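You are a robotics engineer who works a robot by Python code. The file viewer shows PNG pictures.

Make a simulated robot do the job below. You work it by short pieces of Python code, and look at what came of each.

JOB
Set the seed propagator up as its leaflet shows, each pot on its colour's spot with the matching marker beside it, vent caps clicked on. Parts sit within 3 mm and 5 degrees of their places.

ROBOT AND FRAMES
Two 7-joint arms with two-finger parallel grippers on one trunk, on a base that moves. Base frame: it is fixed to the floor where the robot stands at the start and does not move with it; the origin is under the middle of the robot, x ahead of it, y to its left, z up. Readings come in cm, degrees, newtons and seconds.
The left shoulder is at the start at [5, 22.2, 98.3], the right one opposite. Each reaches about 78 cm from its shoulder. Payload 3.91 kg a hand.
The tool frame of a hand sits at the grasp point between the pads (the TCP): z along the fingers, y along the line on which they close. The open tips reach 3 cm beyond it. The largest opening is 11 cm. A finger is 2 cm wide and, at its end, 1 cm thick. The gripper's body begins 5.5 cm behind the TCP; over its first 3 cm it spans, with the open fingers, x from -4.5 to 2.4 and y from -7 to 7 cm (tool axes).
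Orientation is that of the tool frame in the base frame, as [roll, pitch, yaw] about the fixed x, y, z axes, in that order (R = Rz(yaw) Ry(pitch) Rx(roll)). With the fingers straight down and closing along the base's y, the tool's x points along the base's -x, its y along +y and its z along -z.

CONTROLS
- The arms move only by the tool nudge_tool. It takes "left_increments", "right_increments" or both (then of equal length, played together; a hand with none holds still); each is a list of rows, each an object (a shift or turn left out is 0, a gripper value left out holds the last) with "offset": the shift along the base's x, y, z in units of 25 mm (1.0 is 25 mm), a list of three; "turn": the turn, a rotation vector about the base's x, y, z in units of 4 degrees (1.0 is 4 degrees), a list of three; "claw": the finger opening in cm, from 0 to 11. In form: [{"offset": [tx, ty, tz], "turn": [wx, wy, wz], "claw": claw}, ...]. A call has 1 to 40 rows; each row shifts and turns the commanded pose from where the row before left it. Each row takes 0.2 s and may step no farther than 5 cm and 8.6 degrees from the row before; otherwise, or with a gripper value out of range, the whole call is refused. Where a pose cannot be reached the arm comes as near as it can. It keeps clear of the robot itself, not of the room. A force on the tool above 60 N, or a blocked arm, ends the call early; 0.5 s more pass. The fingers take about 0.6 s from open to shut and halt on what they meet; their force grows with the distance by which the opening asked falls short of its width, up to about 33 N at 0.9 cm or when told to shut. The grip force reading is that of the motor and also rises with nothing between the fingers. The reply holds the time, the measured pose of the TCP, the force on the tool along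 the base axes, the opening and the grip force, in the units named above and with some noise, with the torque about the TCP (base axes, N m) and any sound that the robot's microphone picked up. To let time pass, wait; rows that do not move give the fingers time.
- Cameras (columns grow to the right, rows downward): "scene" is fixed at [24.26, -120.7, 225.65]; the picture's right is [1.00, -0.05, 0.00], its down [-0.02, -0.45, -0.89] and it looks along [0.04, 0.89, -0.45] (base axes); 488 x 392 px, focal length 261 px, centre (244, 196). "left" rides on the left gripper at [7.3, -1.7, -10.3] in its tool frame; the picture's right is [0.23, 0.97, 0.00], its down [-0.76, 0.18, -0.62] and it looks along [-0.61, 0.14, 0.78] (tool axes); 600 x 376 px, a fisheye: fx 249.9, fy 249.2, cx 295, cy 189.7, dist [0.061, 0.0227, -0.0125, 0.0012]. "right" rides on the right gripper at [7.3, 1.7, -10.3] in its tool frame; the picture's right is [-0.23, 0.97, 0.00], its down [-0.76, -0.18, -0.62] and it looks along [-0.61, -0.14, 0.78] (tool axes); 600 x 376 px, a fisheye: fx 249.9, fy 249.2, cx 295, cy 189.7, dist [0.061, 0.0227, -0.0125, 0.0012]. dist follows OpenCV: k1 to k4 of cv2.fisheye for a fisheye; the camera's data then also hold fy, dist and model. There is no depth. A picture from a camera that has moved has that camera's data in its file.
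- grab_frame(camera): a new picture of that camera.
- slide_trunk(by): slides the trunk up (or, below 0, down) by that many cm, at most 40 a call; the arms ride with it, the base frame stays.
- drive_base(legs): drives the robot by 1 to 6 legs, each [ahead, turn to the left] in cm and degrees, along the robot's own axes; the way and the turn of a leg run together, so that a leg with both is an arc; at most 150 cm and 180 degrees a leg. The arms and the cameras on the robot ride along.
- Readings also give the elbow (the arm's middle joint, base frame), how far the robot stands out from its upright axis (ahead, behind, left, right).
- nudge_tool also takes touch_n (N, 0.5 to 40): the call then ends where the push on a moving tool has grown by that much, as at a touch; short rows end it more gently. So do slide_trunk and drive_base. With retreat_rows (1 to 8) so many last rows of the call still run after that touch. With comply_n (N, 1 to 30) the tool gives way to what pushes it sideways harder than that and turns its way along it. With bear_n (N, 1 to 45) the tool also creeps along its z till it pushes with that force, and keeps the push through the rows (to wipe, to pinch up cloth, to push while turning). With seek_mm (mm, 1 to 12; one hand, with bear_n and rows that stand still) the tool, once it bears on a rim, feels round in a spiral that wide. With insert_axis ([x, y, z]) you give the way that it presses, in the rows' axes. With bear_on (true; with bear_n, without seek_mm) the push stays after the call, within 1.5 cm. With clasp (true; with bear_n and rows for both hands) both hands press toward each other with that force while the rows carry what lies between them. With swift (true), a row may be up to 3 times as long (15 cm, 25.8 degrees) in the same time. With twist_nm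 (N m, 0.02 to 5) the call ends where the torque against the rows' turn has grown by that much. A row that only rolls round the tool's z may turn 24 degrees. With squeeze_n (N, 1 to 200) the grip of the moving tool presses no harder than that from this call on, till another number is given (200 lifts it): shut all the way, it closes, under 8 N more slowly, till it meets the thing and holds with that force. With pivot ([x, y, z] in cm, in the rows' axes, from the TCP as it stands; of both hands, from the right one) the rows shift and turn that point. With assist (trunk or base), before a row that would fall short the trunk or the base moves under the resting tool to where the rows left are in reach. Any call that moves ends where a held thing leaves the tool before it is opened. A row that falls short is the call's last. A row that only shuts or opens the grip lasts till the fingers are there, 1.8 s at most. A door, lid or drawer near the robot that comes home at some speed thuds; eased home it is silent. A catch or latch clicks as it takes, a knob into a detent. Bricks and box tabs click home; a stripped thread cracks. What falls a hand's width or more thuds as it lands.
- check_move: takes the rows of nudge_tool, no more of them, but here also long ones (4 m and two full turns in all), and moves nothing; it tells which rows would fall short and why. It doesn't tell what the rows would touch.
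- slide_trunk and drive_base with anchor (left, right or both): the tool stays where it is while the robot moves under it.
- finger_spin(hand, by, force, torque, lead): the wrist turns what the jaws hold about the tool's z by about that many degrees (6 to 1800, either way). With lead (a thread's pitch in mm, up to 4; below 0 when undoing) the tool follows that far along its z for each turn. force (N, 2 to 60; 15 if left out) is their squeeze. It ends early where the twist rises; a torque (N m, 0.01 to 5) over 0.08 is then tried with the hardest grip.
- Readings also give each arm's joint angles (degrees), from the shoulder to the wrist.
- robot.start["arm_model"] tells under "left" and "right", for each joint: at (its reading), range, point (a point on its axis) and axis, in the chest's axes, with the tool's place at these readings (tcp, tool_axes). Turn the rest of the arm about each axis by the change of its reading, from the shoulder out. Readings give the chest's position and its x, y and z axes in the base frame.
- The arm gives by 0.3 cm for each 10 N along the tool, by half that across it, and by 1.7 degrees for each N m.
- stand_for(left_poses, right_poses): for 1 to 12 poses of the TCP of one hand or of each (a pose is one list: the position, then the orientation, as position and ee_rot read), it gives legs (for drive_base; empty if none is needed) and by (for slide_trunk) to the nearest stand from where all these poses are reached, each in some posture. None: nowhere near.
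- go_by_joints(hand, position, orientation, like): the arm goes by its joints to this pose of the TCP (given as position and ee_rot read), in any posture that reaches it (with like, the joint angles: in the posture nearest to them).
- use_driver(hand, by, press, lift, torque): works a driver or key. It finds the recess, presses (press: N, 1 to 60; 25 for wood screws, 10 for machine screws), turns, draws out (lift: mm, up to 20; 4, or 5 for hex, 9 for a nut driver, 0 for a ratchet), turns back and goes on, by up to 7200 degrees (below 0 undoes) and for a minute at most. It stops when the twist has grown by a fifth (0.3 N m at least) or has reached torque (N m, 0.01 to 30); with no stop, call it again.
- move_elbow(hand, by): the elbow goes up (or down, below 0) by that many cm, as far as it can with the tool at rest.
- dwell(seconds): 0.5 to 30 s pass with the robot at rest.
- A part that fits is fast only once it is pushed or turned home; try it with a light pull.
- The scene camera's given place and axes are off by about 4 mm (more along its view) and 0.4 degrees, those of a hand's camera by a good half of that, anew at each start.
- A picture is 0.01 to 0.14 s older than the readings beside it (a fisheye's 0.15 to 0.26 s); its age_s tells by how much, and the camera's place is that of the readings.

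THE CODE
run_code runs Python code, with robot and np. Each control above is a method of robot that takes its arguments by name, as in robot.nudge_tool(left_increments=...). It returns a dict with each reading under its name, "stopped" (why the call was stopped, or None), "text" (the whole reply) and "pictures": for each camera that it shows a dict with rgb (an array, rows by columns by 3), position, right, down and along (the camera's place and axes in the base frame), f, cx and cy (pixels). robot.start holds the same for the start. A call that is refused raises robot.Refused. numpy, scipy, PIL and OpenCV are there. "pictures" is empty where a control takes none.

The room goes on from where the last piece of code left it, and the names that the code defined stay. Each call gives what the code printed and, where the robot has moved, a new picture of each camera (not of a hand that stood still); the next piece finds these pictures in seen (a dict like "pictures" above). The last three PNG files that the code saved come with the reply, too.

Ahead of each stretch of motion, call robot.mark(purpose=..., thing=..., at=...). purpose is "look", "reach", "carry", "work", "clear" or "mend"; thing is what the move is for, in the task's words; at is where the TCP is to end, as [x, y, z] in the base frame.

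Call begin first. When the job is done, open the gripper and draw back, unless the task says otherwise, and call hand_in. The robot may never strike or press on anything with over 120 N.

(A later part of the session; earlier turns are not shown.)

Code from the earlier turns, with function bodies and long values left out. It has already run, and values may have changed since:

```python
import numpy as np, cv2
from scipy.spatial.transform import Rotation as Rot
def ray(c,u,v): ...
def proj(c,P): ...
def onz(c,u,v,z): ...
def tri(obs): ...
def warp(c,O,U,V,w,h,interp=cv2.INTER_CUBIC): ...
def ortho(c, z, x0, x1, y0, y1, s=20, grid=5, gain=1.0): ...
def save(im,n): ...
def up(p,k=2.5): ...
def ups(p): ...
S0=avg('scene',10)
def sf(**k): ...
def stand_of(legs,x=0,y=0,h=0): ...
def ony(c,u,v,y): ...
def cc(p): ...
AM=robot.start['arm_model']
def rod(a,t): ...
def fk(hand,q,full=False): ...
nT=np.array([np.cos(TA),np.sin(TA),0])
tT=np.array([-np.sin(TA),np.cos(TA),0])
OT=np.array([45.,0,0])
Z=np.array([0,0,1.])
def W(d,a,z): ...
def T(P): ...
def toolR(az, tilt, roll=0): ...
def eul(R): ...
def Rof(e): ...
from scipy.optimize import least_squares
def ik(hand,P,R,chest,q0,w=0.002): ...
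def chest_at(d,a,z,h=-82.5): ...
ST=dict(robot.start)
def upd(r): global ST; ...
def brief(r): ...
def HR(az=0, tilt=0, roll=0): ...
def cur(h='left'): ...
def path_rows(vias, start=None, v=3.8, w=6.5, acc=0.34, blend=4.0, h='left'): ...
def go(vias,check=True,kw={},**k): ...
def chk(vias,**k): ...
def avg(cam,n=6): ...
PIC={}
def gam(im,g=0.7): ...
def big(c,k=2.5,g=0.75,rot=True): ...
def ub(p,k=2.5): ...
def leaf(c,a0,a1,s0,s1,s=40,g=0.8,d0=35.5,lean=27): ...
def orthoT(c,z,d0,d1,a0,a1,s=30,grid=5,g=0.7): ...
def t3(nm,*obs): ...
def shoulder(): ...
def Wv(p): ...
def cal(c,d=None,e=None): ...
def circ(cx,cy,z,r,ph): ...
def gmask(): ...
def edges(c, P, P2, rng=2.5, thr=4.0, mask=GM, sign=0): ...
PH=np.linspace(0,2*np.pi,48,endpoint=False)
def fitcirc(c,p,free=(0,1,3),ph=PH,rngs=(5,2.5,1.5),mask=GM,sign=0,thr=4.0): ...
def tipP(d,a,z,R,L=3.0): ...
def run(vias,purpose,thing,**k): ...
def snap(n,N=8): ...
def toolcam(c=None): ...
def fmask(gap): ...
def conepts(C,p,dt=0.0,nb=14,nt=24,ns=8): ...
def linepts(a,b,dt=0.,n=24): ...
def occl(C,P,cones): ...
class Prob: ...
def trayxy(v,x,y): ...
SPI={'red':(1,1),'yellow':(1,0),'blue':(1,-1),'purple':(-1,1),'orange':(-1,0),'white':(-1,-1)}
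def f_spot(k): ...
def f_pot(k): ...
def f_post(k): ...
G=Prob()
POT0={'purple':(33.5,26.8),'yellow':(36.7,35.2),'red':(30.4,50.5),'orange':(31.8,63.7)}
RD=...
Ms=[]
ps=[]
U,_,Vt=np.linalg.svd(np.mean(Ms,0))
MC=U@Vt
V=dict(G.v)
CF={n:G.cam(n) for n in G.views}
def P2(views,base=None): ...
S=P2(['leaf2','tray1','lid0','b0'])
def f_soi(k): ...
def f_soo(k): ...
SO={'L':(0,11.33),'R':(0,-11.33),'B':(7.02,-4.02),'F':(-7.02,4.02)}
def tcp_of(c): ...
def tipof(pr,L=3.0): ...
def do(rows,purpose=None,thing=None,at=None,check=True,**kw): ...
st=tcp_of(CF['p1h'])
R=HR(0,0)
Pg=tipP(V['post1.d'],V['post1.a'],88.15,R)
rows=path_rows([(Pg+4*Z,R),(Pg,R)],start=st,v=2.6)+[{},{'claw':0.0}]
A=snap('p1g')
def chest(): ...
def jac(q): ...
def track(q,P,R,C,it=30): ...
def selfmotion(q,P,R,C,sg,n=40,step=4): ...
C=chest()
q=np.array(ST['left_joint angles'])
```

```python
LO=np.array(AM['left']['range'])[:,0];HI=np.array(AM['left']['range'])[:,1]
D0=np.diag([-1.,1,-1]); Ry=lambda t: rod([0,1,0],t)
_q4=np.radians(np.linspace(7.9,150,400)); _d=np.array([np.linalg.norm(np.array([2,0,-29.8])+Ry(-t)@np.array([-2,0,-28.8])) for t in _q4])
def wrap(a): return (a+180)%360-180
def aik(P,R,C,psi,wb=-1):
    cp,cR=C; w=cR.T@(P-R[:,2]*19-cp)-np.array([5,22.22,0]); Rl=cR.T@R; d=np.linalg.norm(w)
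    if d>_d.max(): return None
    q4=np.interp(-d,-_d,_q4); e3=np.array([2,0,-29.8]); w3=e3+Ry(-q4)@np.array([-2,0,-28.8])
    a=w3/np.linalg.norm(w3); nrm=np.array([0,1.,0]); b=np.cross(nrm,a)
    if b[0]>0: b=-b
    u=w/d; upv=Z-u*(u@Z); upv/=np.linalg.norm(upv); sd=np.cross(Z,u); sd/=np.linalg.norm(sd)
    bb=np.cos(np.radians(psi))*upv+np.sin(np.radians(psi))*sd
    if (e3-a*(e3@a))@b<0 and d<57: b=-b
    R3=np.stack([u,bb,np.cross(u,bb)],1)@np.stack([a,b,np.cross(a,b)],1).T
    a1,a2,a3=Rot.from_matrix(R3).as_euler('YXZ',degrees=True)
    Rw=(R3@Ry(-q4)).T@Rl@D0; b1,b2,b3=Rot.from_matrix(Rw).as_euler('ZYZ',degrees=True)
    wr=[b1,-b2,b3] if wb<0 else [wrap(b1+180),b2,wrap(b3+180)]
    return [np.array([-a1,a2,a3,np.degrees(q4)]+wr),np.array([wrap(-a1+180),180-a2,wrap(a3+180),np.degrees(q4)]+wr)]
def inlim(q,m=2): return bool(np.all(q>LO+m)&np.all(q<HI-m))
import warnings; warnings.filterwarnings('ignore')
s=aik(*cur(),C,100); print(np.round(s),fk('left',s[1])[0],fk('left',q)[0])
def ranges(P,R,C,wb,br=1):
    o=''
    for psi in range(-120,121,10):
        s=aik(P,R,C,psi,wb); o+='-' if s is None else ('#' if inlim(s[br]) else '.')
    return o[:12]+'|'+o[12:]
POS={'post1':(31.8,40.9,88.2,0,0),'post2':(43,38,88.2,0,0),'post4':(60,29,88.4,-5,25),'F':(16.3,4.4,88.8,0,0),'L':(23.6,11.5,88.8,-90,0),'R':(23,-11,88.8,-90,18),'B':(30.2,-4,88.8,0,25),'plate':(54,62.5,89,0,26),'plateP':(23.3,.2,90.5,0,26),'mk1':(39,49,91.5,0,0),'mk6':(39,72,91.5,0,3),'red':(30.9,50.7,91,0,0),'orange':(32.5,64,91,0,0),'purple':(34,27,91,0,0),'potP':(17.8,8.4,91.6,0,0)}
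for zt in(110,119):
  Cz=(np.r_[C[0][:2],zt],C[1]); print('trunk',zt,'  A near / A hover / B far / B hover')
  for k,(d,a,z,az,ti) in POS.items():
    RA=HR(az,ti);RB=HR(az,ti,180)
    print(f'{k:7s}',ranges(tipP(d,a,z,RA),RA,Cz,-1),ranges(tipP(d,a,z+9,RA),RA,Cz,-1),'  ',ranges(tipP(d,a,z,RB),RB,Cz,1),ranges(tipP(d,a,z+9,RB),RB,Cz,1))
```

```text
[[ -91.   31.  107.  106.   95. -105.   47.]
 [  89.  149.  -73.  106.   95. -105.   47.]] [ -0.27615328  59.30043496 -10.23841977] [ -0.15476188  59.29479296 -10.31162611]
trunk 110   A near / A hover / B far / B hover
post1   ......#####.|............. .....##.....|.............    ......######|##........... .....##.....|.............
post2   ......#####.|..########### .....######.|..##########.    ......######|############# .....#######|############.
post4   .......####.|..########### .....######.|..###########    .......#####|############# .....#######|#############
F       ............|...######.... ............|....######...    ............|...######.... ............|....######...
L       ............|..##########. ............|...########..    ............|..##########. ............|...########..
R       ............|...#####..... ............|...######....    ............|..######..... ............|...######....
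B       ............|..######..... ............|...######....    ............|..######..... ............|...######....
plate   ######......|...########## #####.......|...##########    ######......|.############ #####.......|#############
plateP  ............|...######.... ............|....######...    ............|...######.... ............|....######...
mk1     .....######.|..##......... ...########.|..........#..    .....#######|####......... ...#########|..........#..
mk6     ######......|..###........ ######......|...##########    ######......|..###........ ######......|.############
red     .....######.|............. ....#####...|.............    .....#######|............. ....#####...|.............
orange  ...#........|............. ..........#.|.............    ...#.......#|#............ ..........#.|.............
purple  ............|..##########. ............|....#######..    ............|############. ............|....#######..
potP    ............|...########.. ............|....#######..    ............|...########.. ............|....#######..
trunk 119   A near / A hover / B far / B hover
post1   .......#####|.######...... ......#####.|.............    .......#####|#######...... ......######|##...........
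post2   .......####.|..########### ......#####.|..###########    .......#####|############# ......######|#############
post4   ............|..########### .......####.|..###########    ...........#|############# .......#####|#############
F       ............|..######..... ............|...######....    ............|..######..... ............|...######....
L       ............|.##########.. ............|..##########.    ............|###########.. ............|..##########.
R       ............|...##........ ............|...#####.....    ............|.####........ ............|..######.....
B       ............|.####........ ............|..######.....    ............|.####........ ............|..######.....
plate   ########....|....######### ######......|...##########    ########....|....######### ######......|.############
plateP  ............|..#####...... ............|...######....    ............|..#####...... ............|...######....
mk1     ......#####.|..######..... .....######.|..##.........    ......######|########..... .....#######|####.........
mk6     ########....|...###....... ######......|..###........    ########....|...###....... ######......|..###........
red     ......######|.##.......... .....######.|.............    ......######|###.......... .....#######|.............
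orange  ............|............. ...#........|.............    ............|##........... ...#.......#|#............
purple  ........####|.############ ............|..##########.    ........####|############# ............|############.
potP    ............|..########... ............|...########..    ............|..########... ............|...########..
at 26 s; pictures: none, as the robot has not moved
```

```python
def ranges2(P,R,C,wb):
    o=''
    for psi in range(0,131,10):
        s=aik(P,R,C,psi,wb); o+='-' if s is None else ('#' if inlim(s[1]) else ('o' if inlim(s[0]) else '.'))
    return o
POS.update({'mk3':(39,58,91.5,0,0),'blueP':(28.7,-7.9,91.6,0,0),'blue':(53.5,32.5,91,0,8),'cap2':(30.5,73,87.5,0,0)})
def chest_for(s,rel,z):
    h=np.radians(rel+7.5);cR=rod(Z,h); off=T(OT+cR@np.array([5,22.22,0])); return (W(-27.4,s-off[1],z),cR)
CS=[chest_for(37.5,-70,110.2),chest_for(37.5,-62,110.2),chest_for(37.5,-70,114)]
for k,(d,a,z,az,ti) in POS.items():
    RA=HR(az,ti)
    print(f'{k:7s}','   '.join(ranges2(tipP(d,a,z,RA),RA,Cz,-1)+' '+ranges2(tipP(d,a,z+8,RA),RA,Cz,-1) for Cz in CS))
print([np.round(T(c[0]),1) for c in CS], T(C[0]))
```

```text
post1   ..##########.. ....#######...   ..##########.. ...########...   .############. ...#########..
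post2   ..###########. ..##########..   ..###########. ..##########..   ..############ ..###########.
post4   ..######oooooo ..########oooo   ..###.oooooooo ..#######ooooo   ..####oooooooo ..#######ooooo
F       ....####oooo.. ....#####oo...   .....##ooooo.. .....####oo...   ....###oooooo. ....####oooo..
L       ...######ooo.. ....######o...   ...#####oooo.. ....#####oo...   ...#####ooooo. ...######ooo..
R       .....#oooooooo .....##ooooooo   .....ooooooooo .....ooooooooo   .....ooooooooo .....##ooooooo
B       .....#oooooooo .....##ooooo..   .....ooooooooo .....oooooooo.   .....ooooooooo .....##oooooo.
plate   ...########### ...###########   ...########### ...###########   #..########### ...###########
plateP  .....##oooo... .....###oo....   .....o#ooooo.. .....o##ooo...   .....#oooooo.. .....###ooo...
mk1     ..##########.. ..#########...   ..##########.. ..#########...   ..###########. ..##########..
mk6     ..############ ..############   ..############ ..############   ..############ ..############
red     ......######.. .........##...   ..##########.. ......#####...   ..##########.. ........####..
orange  ..###.......#. ..........#...   ..###########. ..##########..   ..####........ ...........#..
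purple  ..##########.. ...########...   ..#########o.. ...########...   ..###########. ..##########..
potP    ....#####ooo.. ....######o...   ....####oooo.. .....####oo...   ....####oooo.. ....#####ooo..
mk3     ..###########. ..##########..   ..###########. ..##########..   ..###########. ..##########..
blueP   .....ooooooooo .....ooooooooo   ....oooooooooo ....oooooooooo   .....ooooooooo .....ooooooooo
blue    ..########oooo ..##########oo   ..######oooooo ..########oooo   ..#######ooooo ..#########ooo
cap2    ..###........o ..#...........   ..############ ..##########..   ..####.......o ..##..........
[array([-27.4,  34.6, 110.2]), array([-27.4,  31.5, 110.2]), array([-27.4,  34.6, 114. ])] [-27.64223843  40.10110665 110.14      ]
at 26 s; pictures: none, as the robot has not moved
```

```python
robot.mark(purpose='reach',thing='post',at=[round(float(a),1) for a in W(31.7,32.8,99.9)])
r=upd(robot.drive_base(legs=[[8.2,0]])); brief(r); print(r['robot x, y, heading'],r['text'].split('\n')[-1])
if r['stopped'] is None:
    r=upd(robot.drive_base(legs=[[0,27]],anchor='left')); print(r['text'])
print(T(list(r['robot x, y, heading'][:2])+[0]),T(shoulder()),T(r['left_position']))
A=snap('b1'); save(big(A),'a.png')
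```

```text
t 27.0 stop None | T [31.77 32.92 99.97] rot [-179.9, 0.1, -172.2] F [0.4, 0.0, 0.1] gap 3.41 0.1 | q [96.8, 146.8, -72.2, 106.2, 90.4, -112.1, 47.9] elb [ 12.  51. 108.]
[13.4, 27.9, -81.9] stops so far: 1
time: 31.6
left_position: [72.23, 36.51, 99.96]
left_ee_rot: [-179.9, 0.1, -172.4]
left_contact_force: [-0.4, 0.2, -0.6]
left_ft_torque: [-0.01, -0.01, -0.02]
left_finger_gap: 3.41
left_finger_force: 0.0
left_joint angles: [90.8, 104.8, -73.5, 105.6, 94.4, -106.6, 63.8]
left_elbow: [55.26, 58.4, 110.37]
right_position: [29.06, -2.2, 127.41]
right_ee_rot: [180.0, 0.1, 125.2]
right_contact_force: [0.1, 0.4, -0.5]
right_ft_torque: [0.02, -0.01, 0.01]
right_finger_gap: 11.01
right_finger_force: 0.1
right_joint angles: [139.7, 15.2, -87.1, 72.9, -45.1, 116.0, -110.1]
right_elbow: [4.41, -7.66, 132.37]
trunk travel left (down, up): [-34.2, 14.0]
robot x, y, heading: [13.52, 28.37, -55.0]
stands out: [38.3, 29.3, 57.8, 34.4]
chest position: [13.51, 28.23, 109.99]
chest axes: [[0.5754, -0.8179, 0.0], [0.8179, 0.5754, 0.0001], [-0.0001, -0.0001, 1.0]]
stops so far: 1
[-27.50765616  32.23625525   0.        ] [ -5.5177205   37.92375825 109.99      ] [31.76255485 32.64342367 99.96      ]
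at 32 s; pictures: scene, right, left, a.png
```

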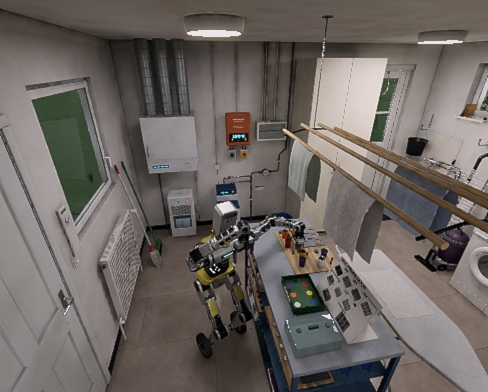

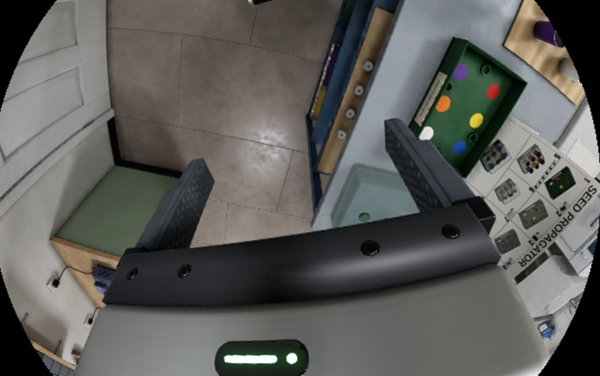

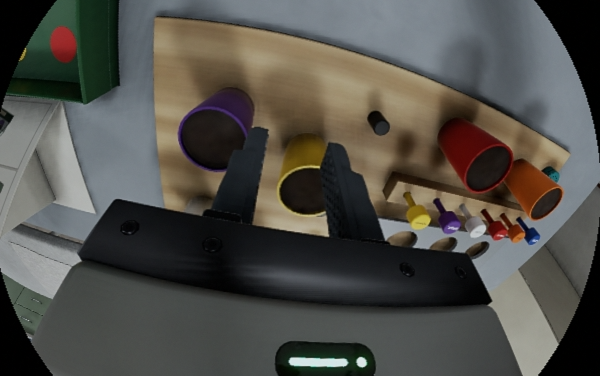

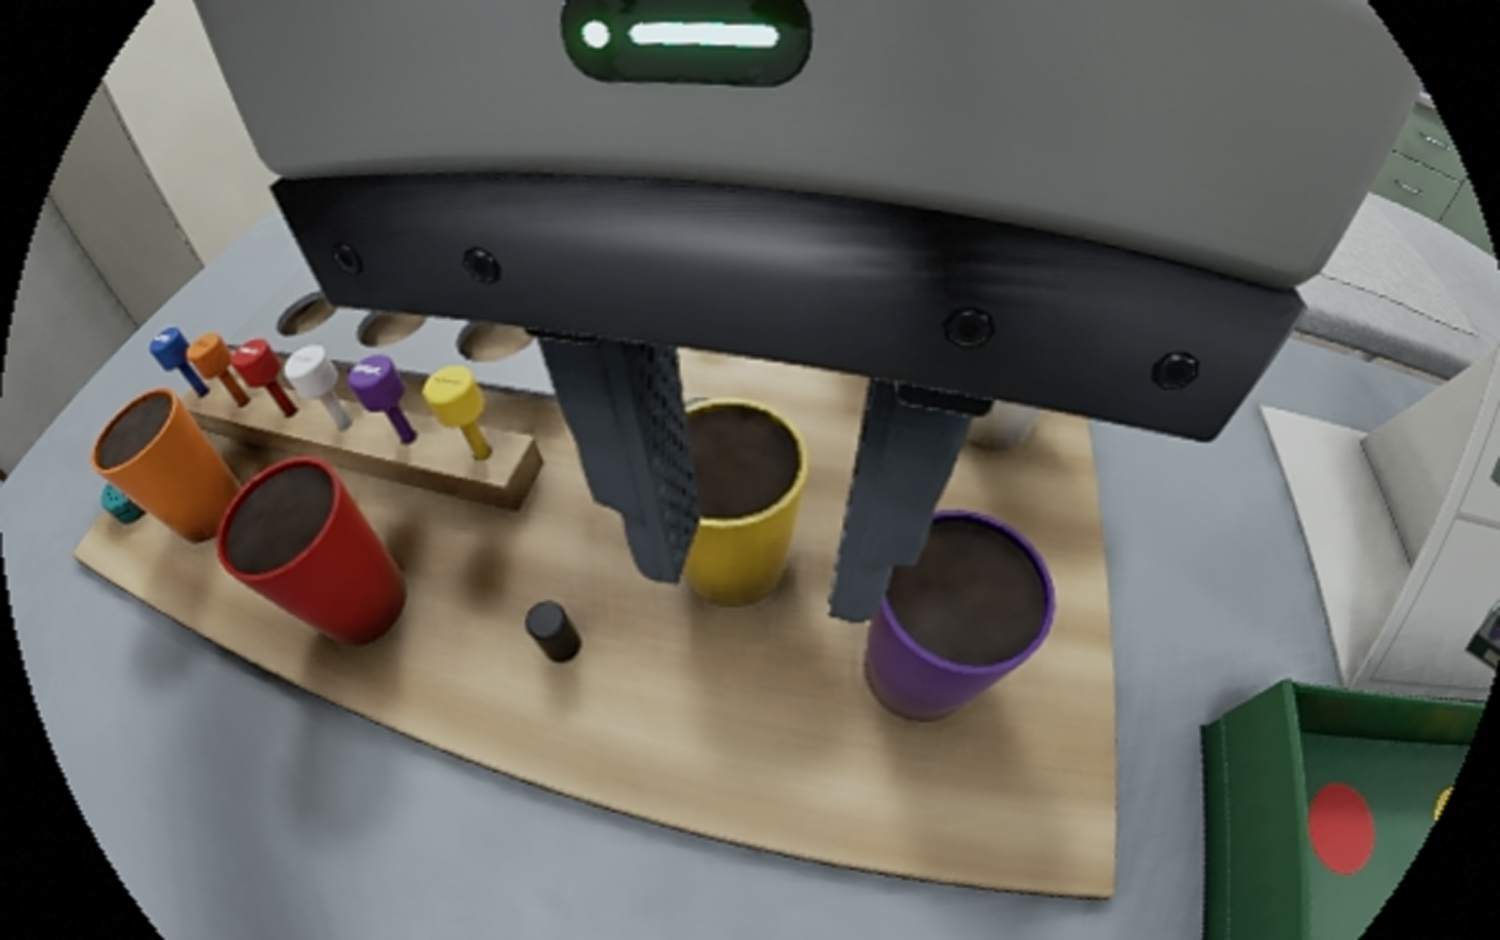

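```python
POTS=dict(POT0)
def potcones(v): return {k:(v[k+'.d'],v[k+'.a'],v['bz'],v['pot.r0'],v['bz']+v['pot.h'],v['pot.r1']) for k in POTS}
def reg(n,items,free={},sp=.12,sr=.1,rngs=(4,2,1.3),cones=potcones,others=[],verbose=True):
    p=Prob(); p.view(n,sp=sp,sr=sr); p.cones=cones
    for o in others: p.view(o,sp=0,sr=0)
    if others:
        base=p.cam
        p.cam=lambda m,v=None: base(m,v) if m==n else dict(CF[m])
    for k,x in V.items():
        if k.split('.')[0] not in PIC and not k.startswith('cal'): p.par(k,x,0)
    for k,(x,sg) in free.items(): p.par(k,V[k] if x is None else x,sg)
    for it in items:
        vs=it[3] if len(it)>3 else [n]
        for m in vs: p.add(m,it[0],it[1],**(it[2] if len(it)>2 else {}))
    p.solve(rngs,verbose=verbose); CF[n]=p.cam(n)
    print('view adj',np.round([p.v[f'{n}.{i}'] for i in range(6)],2)); p.show(); return p
def pots(*ks): return [(k,f_pot(k)) for k in (ks or POTS)]
def spots(*ks): return [('spot_'+k,f_spot(k),dict(thr=8)) for k in (ks or SPI)]
p=reg('b1',pots()+[('post1',f_post('post1'))]+spots('red'))
st=tcp_of(CF['b1']); print(tipof(st),eul(st[1]))
R=HR(0,0); Pg=tipP(V['post1.d'],V['post1.a'],88.15,R)
rows=path_rows([(tipP(31.6,40.7,96.3,R),R),(Pg+2.5*Z,R),(Pg,R)],start=st,v=2.8,blend=2.5)+[{},{'claw':0.0}]
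r=do(rows,'reach','post',Pg,squeeze_n=16)
A=snap('p1g'); save(big(A,3)[200:1000,500:1400],'a.png'); print(tipof(tcp_of(cal(A))))
```

```text
b1/purple 40 0.42; b1/yellow 30 0.28; b1/red 49 0.24; b1/orange 42 0.18; b1/post1 26 0.06; b1/spot_red 24 0.14
view adj [-0.03  0.06 -0.02  0.1  -0.04  0.11]

[31.8007856  32.82269494 96.82161697] [179.9096876667739, 0.16778165509732762, -172.3549150991433]
t 34.8 stop None | T [31.73 40.88 91.22] rot [-179.9, 0.1, -172.4] F [-0.1, -0.1, 0.2] gap 1.47 16.1 | q [81.4, 120.5, -85.2, 109.2, 93.2, -86.0, 51.3] elb [ 12.  62. 112.]
[31.60260378 40.80989452 88.09852794]
at 35 s; pictures: scene, left, a.png
```

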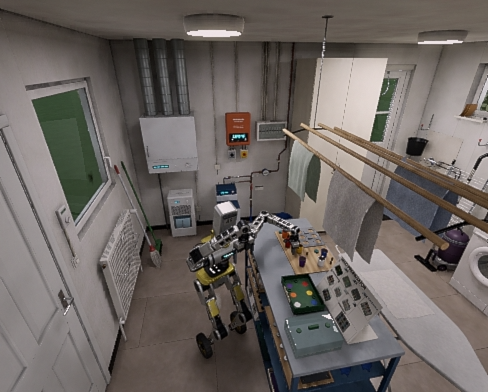

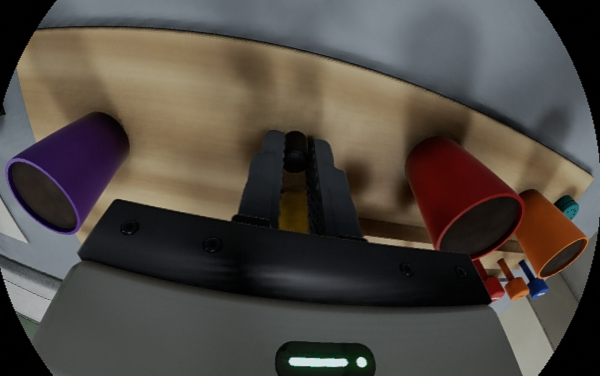

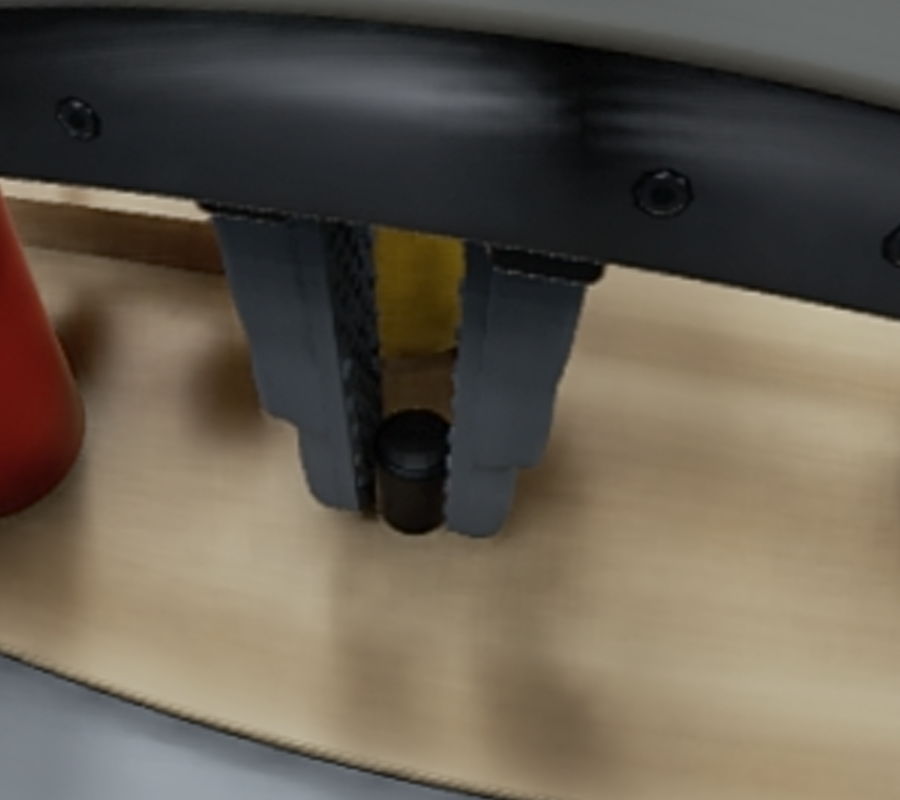

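```python
p=reg('p1g',pots('purple','red','orange'))
p.add('p1g','yellow',f_pot('yellow')); p.add('p1g','post1',f_post('post1'))
save(p.draw('p1g'),'a.png')
S1=avg('scene',8)
save(np.hstack([cv2.resize(c['rgb'][220:285,270:345],None,fx=10,fy=10,interpolation=cv2.INTER_CUBIC) for c in(S0,S1)]),'b.png')
PIC['R1']=avg('right',6); save(cv2.resize(gam(PIC['R1']['rgb'][0:190,400:600]),None,fx=5,fy=5,interpolation=cv2.INTER_CUBIC),'c.png')
```

```text
p1g/purple 52 0.29; p1g/red 40 0.19; p1g/orange 42 0.12
view adj [ 0.1  -0.   -0.07  0.09  0.04  0.06]
at 35 s; pictures: a.png, b.png, c.png
```

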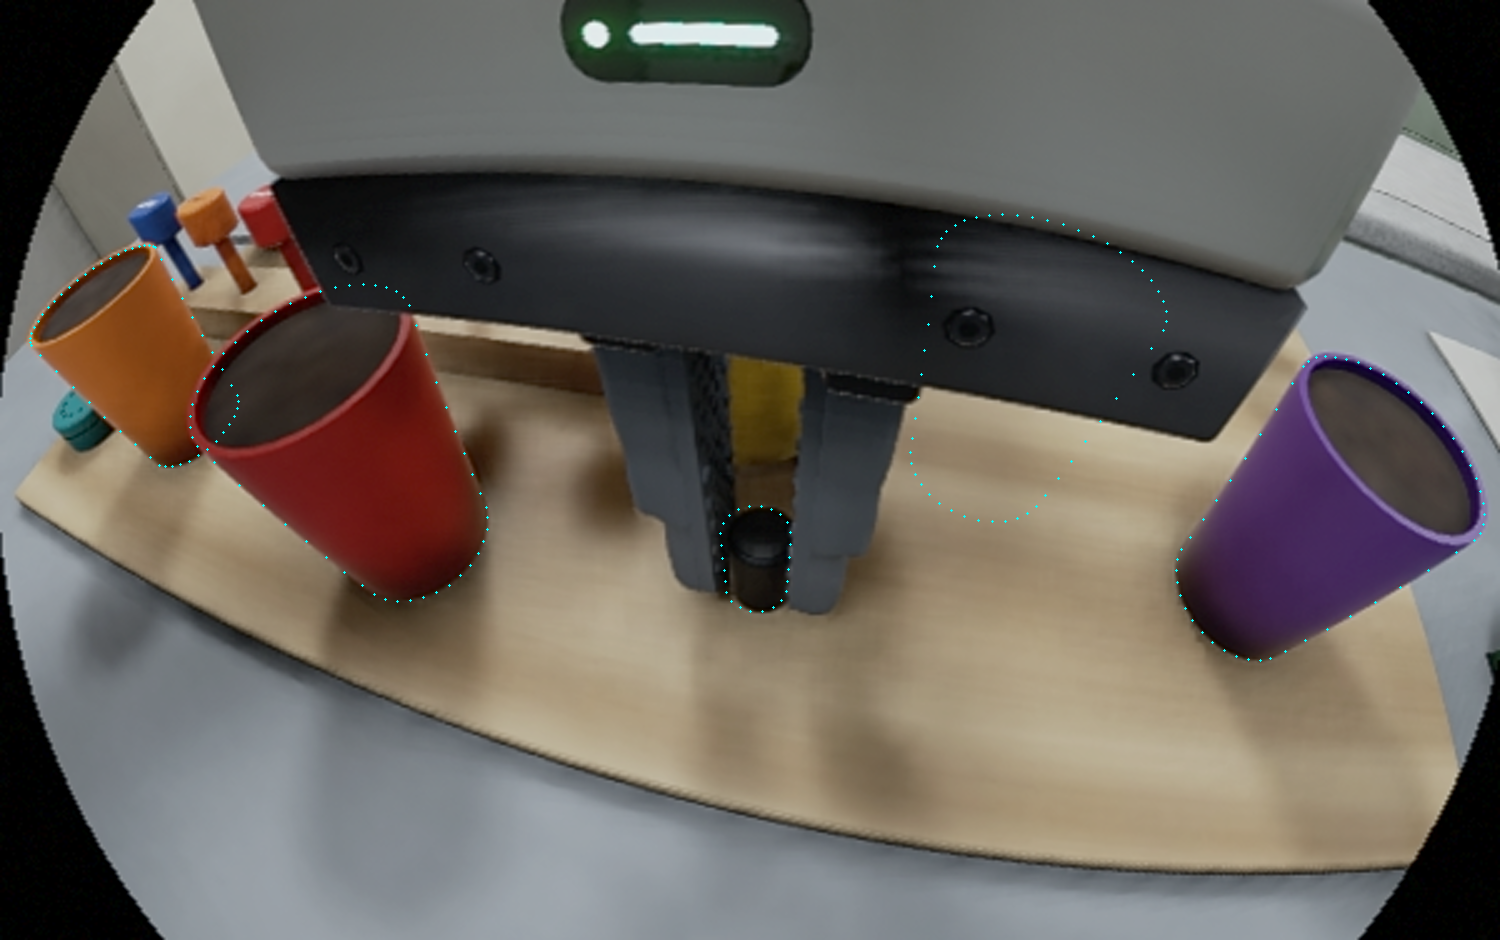

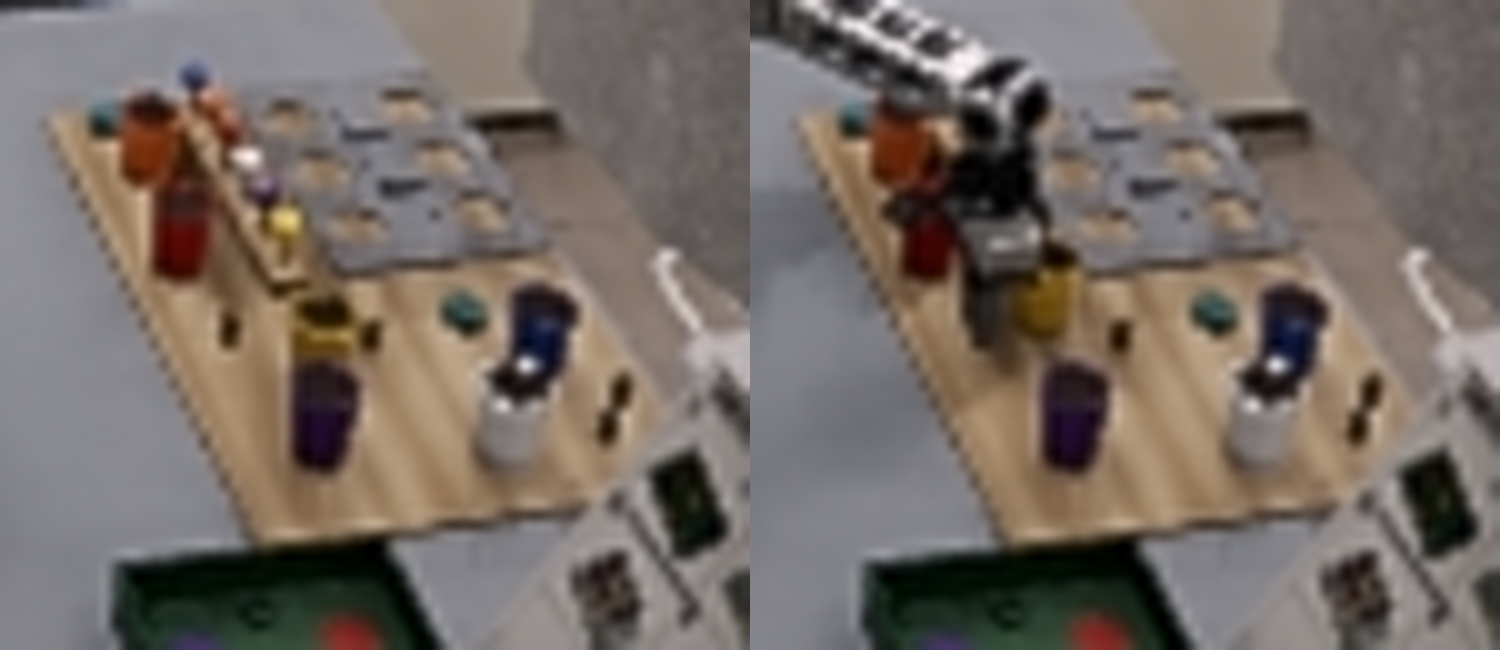

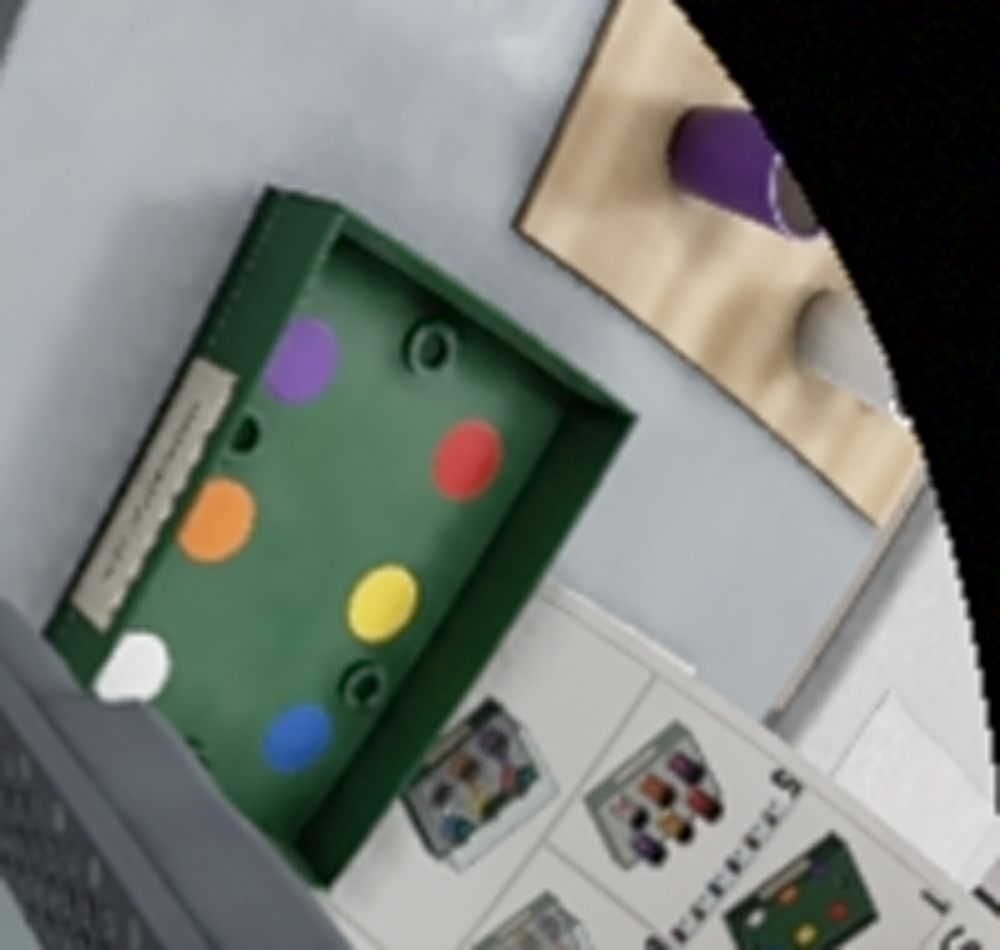

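```python
def held_arc(n,d,a,z0,r,h,cam=None,half=50,use=('bot','top'),rngs=(2.5,1.3),sgn=0):
    # upright cylinder between the fingers: fit centre (d,a) from the near bottom arc and the far top arc
    c=dict(cam or CF[n]); Ct=T(c['position']); p=np.array([d,a],float)
    def pts(p,dt):
        pc=np.arctan2(Ct[1]-p[1],Ct[0]-p[0]); ph=np.radians(np.linspace(-half,half,15))+dt; o=[]
        if 'bot' in use: o.append(circ(*p,z0,r,pc+ph))
        if 'top' in use: o.append(circ(*p,z0+h,r,pc+np.pi+ph))
        return np.vstack(o)
    for rg in rngs:
        e,nn,ok=edges(c,pts(p,0),pts(p,.01),rg,mask=None,thr=2.5)
        s=least_squares(lambda x:((proj(c,pts(x,0))-e)*nn).sum(1)[ok],p,loss='cauchy',f_scale=.3); p=s.x
    print('arc fit',np.round(p,2),ok.sum(),np.round(s.fun,1)); return p
st=tcp_of(CF['p1g']); tp=tipof(st); print(tp)
pp=held_arc('p1g',31.8,40.86,V['bz'],V['post.r'],V['post.h'])
INH=st[1].T@(W(pp[0],pp[1],V['bz'])-st[0]); print('post bottom in tool',INH)
INH[1]=0
def sock(k,v=None): return trayxy(v or V,*SO[k])
R=HR(0,0); d,a=sock('F'); ZS=V['tr.z']+.8
Ph=W(d,a,ZS+1.0)-R@INH
rows=path_rows([(tipP(31,40.3,96.5,R),R),(tipP(d+.5,a+2,96,R),R),(Ph,R)],start=st,blend=3.5)
r=do(rows,'carry','post',Ph)
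A=snap('F1'); p=reg('F1',spots()); save(p.draw('F1'),'a.png')
```

```text
[31.69961256 40.82552808 88.03087078]
arc fit [31.82 40.7 ] 30 [-0.1 -0.1 -0.   0.  -0.1  0.1 -0.  -0.1 -0.1  0.  -0.1 -0.1 -0.  -0.
 -0.2 -0.1 -0.1  0.1  0.1  0.2  0.  -0.3 -0.4 -0.2 -0.1 -0.1 -0.1  0.1
  0.1 -0.2]
post bottom in tool [-0.1197319  -0.12976358  4.05944659]
t 39.1 stop None | T [16.21  4.46 93.57] rot [-180.0, -0.3, -172.8] F [-0.5, -0.6, -0.5] gap 1.46 15.8 | q [77.5, 53.6, -69.0, 101.8, 85.1, -102.0, 108.3] elb [ 23.  32. 107.]
F1/spot_purple 11 0.21; F1/spot_orange 19 0.10; F1/spot_white 24 0.21
view adj [-0.05 -0.15  0.03  0.03  0.03  0.01]
at 39 s; pictures: scene, left, a.png
```

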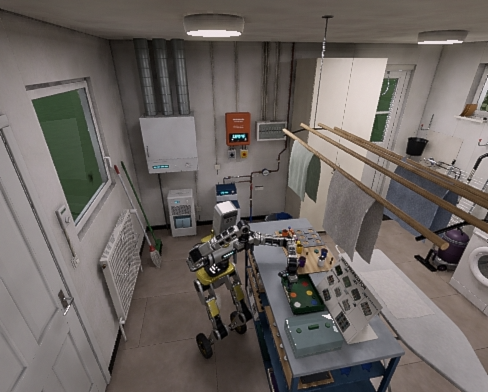

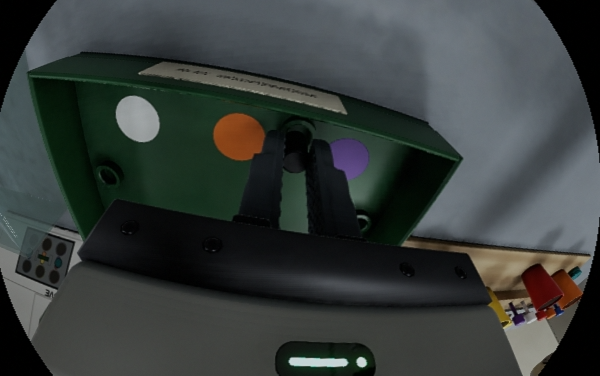

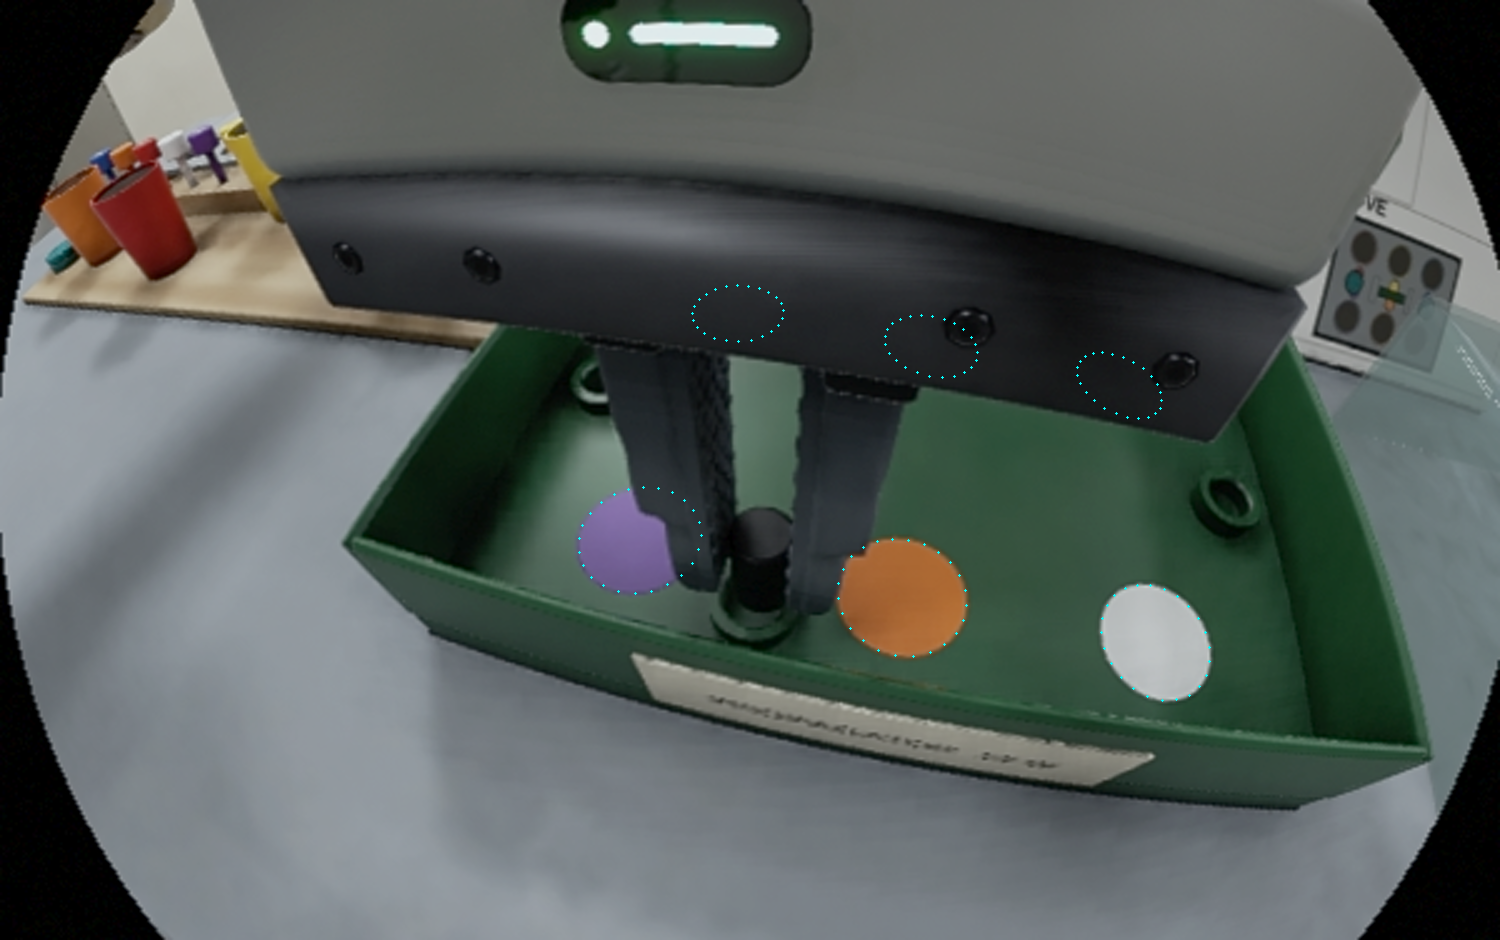

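```python
INH[1]=-0.12
st=tcp_of(CF['F1']); b=T(st[0]+st[1]@INH); print('post bottom',b,'target',sock('F'))
pp=held_arc('F1',b[0],b[1],b[2],V['post.r'],V['post.h'],use=('top',),half=70)
def sh(dd=0,da=0,dz=0,**k): return dict(offset=[float(x) for x in (dd*nT+da*tT+dz*Z)/2.5],**k)
def turnrow(R1,R0): return [float(a) for a in np.degrees(Rot.from_matrix(R1@R0.T).as_rotvec())/4]
d,a=sock('F')
rows=[sh(d-b[0],a-b[1],-.3)]+[sh(dz=-.35)]*5
r=do(rows,'carry','post',W(d,a,V['tr.z']+INH[2]),touch_n=4)
A=snap('F2'); p=reg('F2',spots()); st=tcp_of(CF['F2']); print('post bottom',T(st[0]+st[1]@INH))
save(big(A,4,.55)[500:1200,850:1600],'a.png')
```

```text
post bottom [16.24320002  4.17415985 89.42457235] target (np.float64(16.364978658415865), np.float64(4.399015828590756))
arc fit [16.27  4.17] 15 [ 0.1 -0.2  0.   0.   0.   0.2 -0.2 -0.3 -0.1  0.2  0.1  0.  -0.   0.1
 -0.3]
t 41.1 stop stopped in row 6 (left hand): the force on the tool changed by as much as was asked; the commanded pose now lies on the row's line, as far along as the tool got | T [16.39  4.57 91.91] rot [-180.0, -0.3, -172.8] F [0.5, -0.1, 0.4] gap 1.46 15.5 | q [75.5, 54.2, -69.5, 102.2, 83.7, -100.0, 108.0] elb [ 23.  32. 106.]
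["stopped in row 6 (left hand): the force on the tool changed by as much as was asked; the commanded pose now lies on the row's line, as far along as the tool got"]
F2/spot_purple 11 0.19; F2/spot_orange 18 0.09; F2/spot_white 24 0.18
view adj [-0.15 -0.06 -0.06  0.05  0.06  0.03]

post bottom [16.37201888  4.46761327 87.7336189 ]
at 41 s; pictures: scene, left, a.png
```

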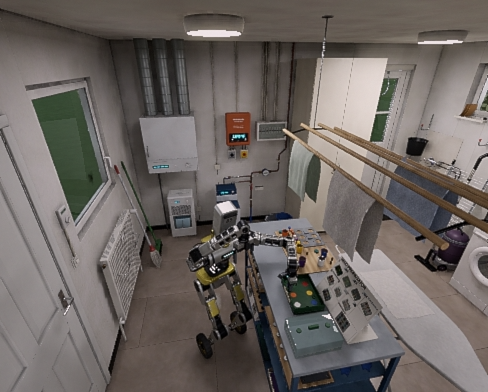

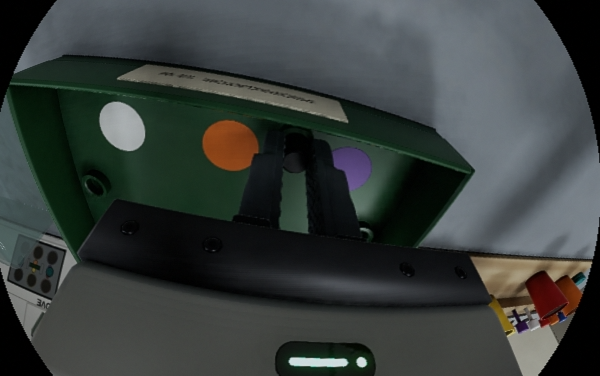

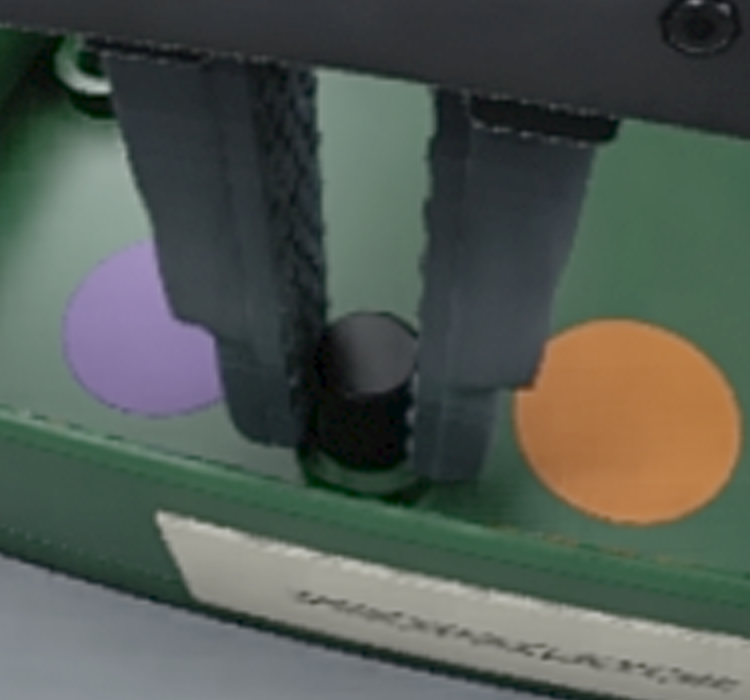

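```python
st=tcp_of(CF['F2']); tp=tipof(st)
r=do([{'claw':2.8}],'clear','post',st[0])
R=HR(-25,12); Ph=tipP(42.5,38.4,97.5,R)
rows=path_rows([(tipP(tp[0],tp[1],96,st[1]),st[1]),(tipP(27,20,98,HR(-10,5)),HR(-10,5)),(Ph,R)],start=st,blend=3.5)
r=do(rows,'reach','post',Ph)
A=snap('p2h'); save(big(A),'a.png'); save(orthoT(cal(A),87,25,70,10,75,20),'b.png')
```

```text
t 41.7 stop None | T [16.43  4.74 91.97] rot [-180.0, -0.4, -172.8] F [-0.2, -0.3, -0.7] gap 2.77 0.0 | q [75.4, 54.4, -69.5, 102.4, 83.7, -100.0, 108.0] elb [ 23.  32. 106.]
t 45.4 stop None | T [ 42.11  38.75 100.49] rot [-179.9, 11.8, 162.6] F [-0.5, 0.2, 0.2] gap 2.77 0.2 | q [80.3, 108.4, -66.9, 87.5, 89.1, -92.6, 16.9] elb [ 17.  58. 112.]
at 45 s; pictures: scene, left, a.png, b.png
```

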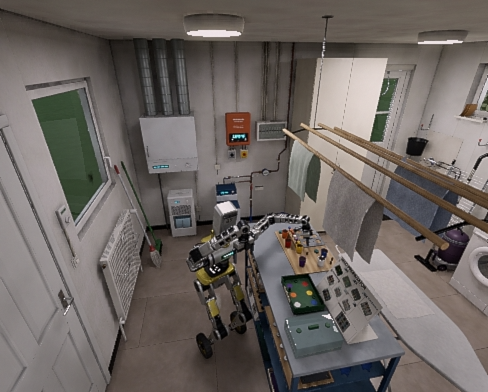

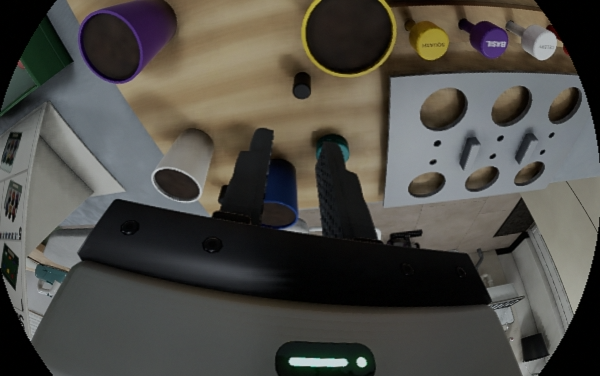

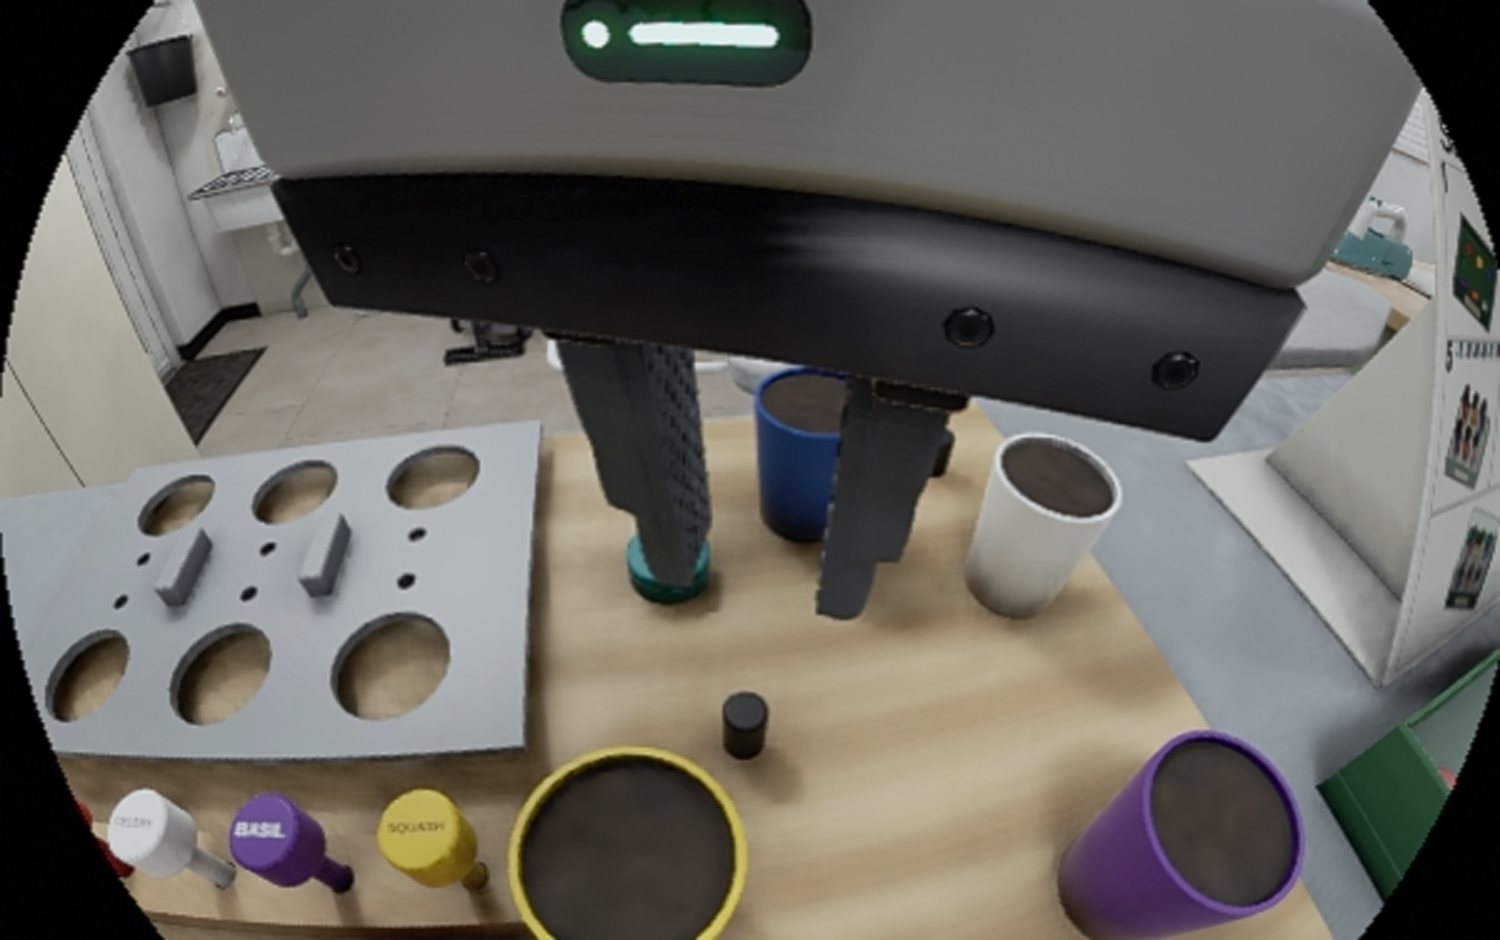

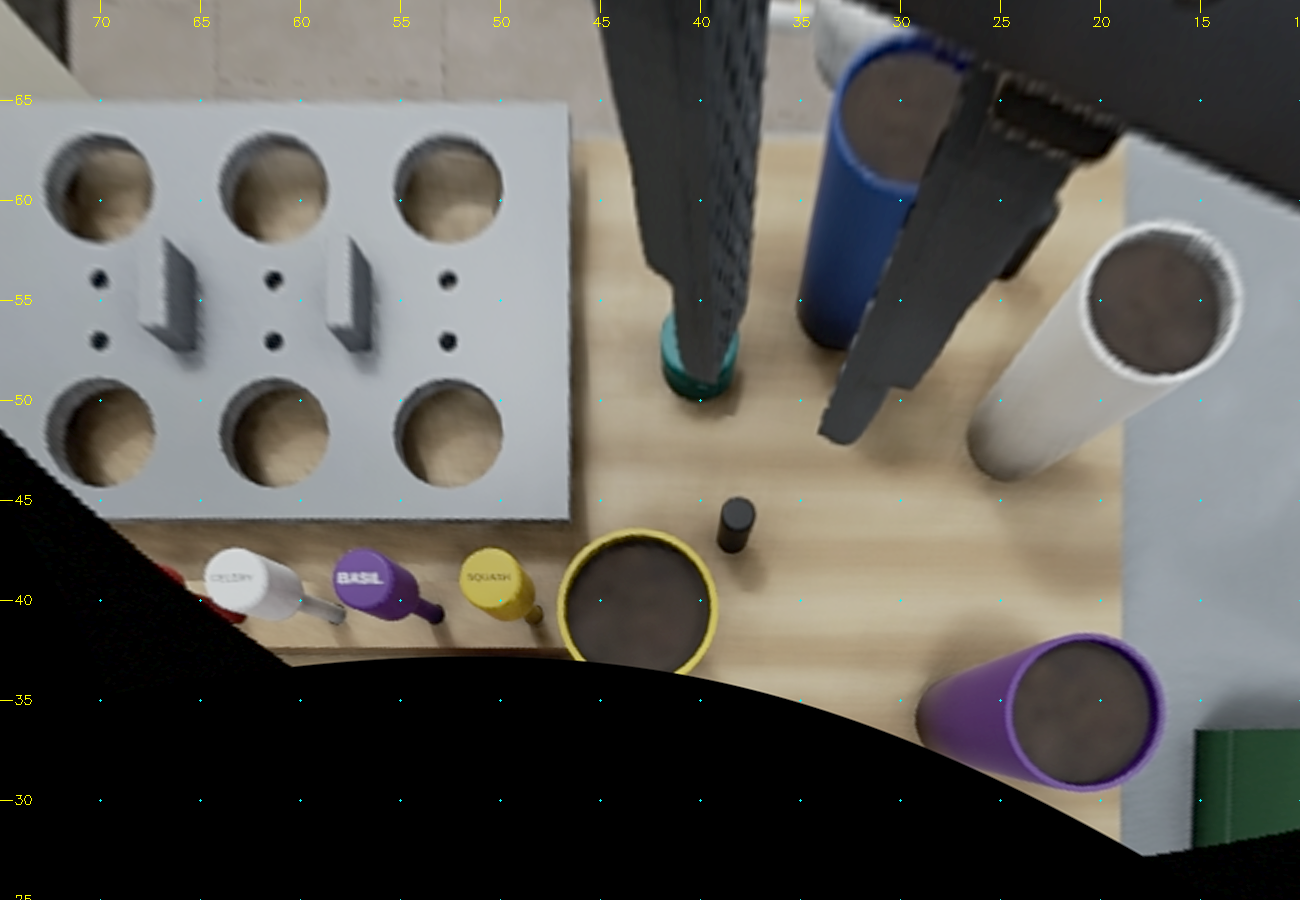

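```python
c=cal(PIC['p2h'])
y=T(onz(c,*ub((628,862)),93.8)); print(y)
POTS.update({'white':0,'blue':0})
V.update({'yellow.d':y[0],'yellow.a':y[1],'white.d':48.2,'white.a':24.5,'blue.d':54.6,'blue.a':32.9,'post2.d':43.2,'post2.a':38.4})
fr={k+s:(None,None) for k in('yellow','white','blue','post2') for s in('.d','.a')}
p=reg('p2h',pots('purple','yellow')+[('white',f_pot('white'),{},['p2h','leaf2']),('blue',f_pot('blue'),{},['p2h','leaf2']),('post2',f_post('post2'),{},['p2h'])],fr,others=['leaf2'],sp=.08,sr=.07)
save(p.draw('p2h'),'a.png')
def keep(p,ks):
    for k in ks: V[k]=p.v[k]
keep(p,fr)
```

```text
[37.37647373 42.45545291 93.8       ]
p2h/purple 46 0.26; p2h/yellow 19 0.39; p2h/white 50 0.23; leaf2/white 48 0.40; p2h/blue 18 0.15; leaf2/blue 30 0.39; p2h/post2 26 0.08
view adj [ 0.11 -0.07  0.13 -0.04  0.03  0.07]
yellow.d=37.58(0.03), yellow.a=42.47(0.03), white.d=48.24(0.02), white.a=24.37(0.02), blue.d=54.81(0.04), blue.a=32.93(0.03), post2.d=43.27(0.02), post2.a=38.31(0.02)
at 45 s; pictures: a.png
```

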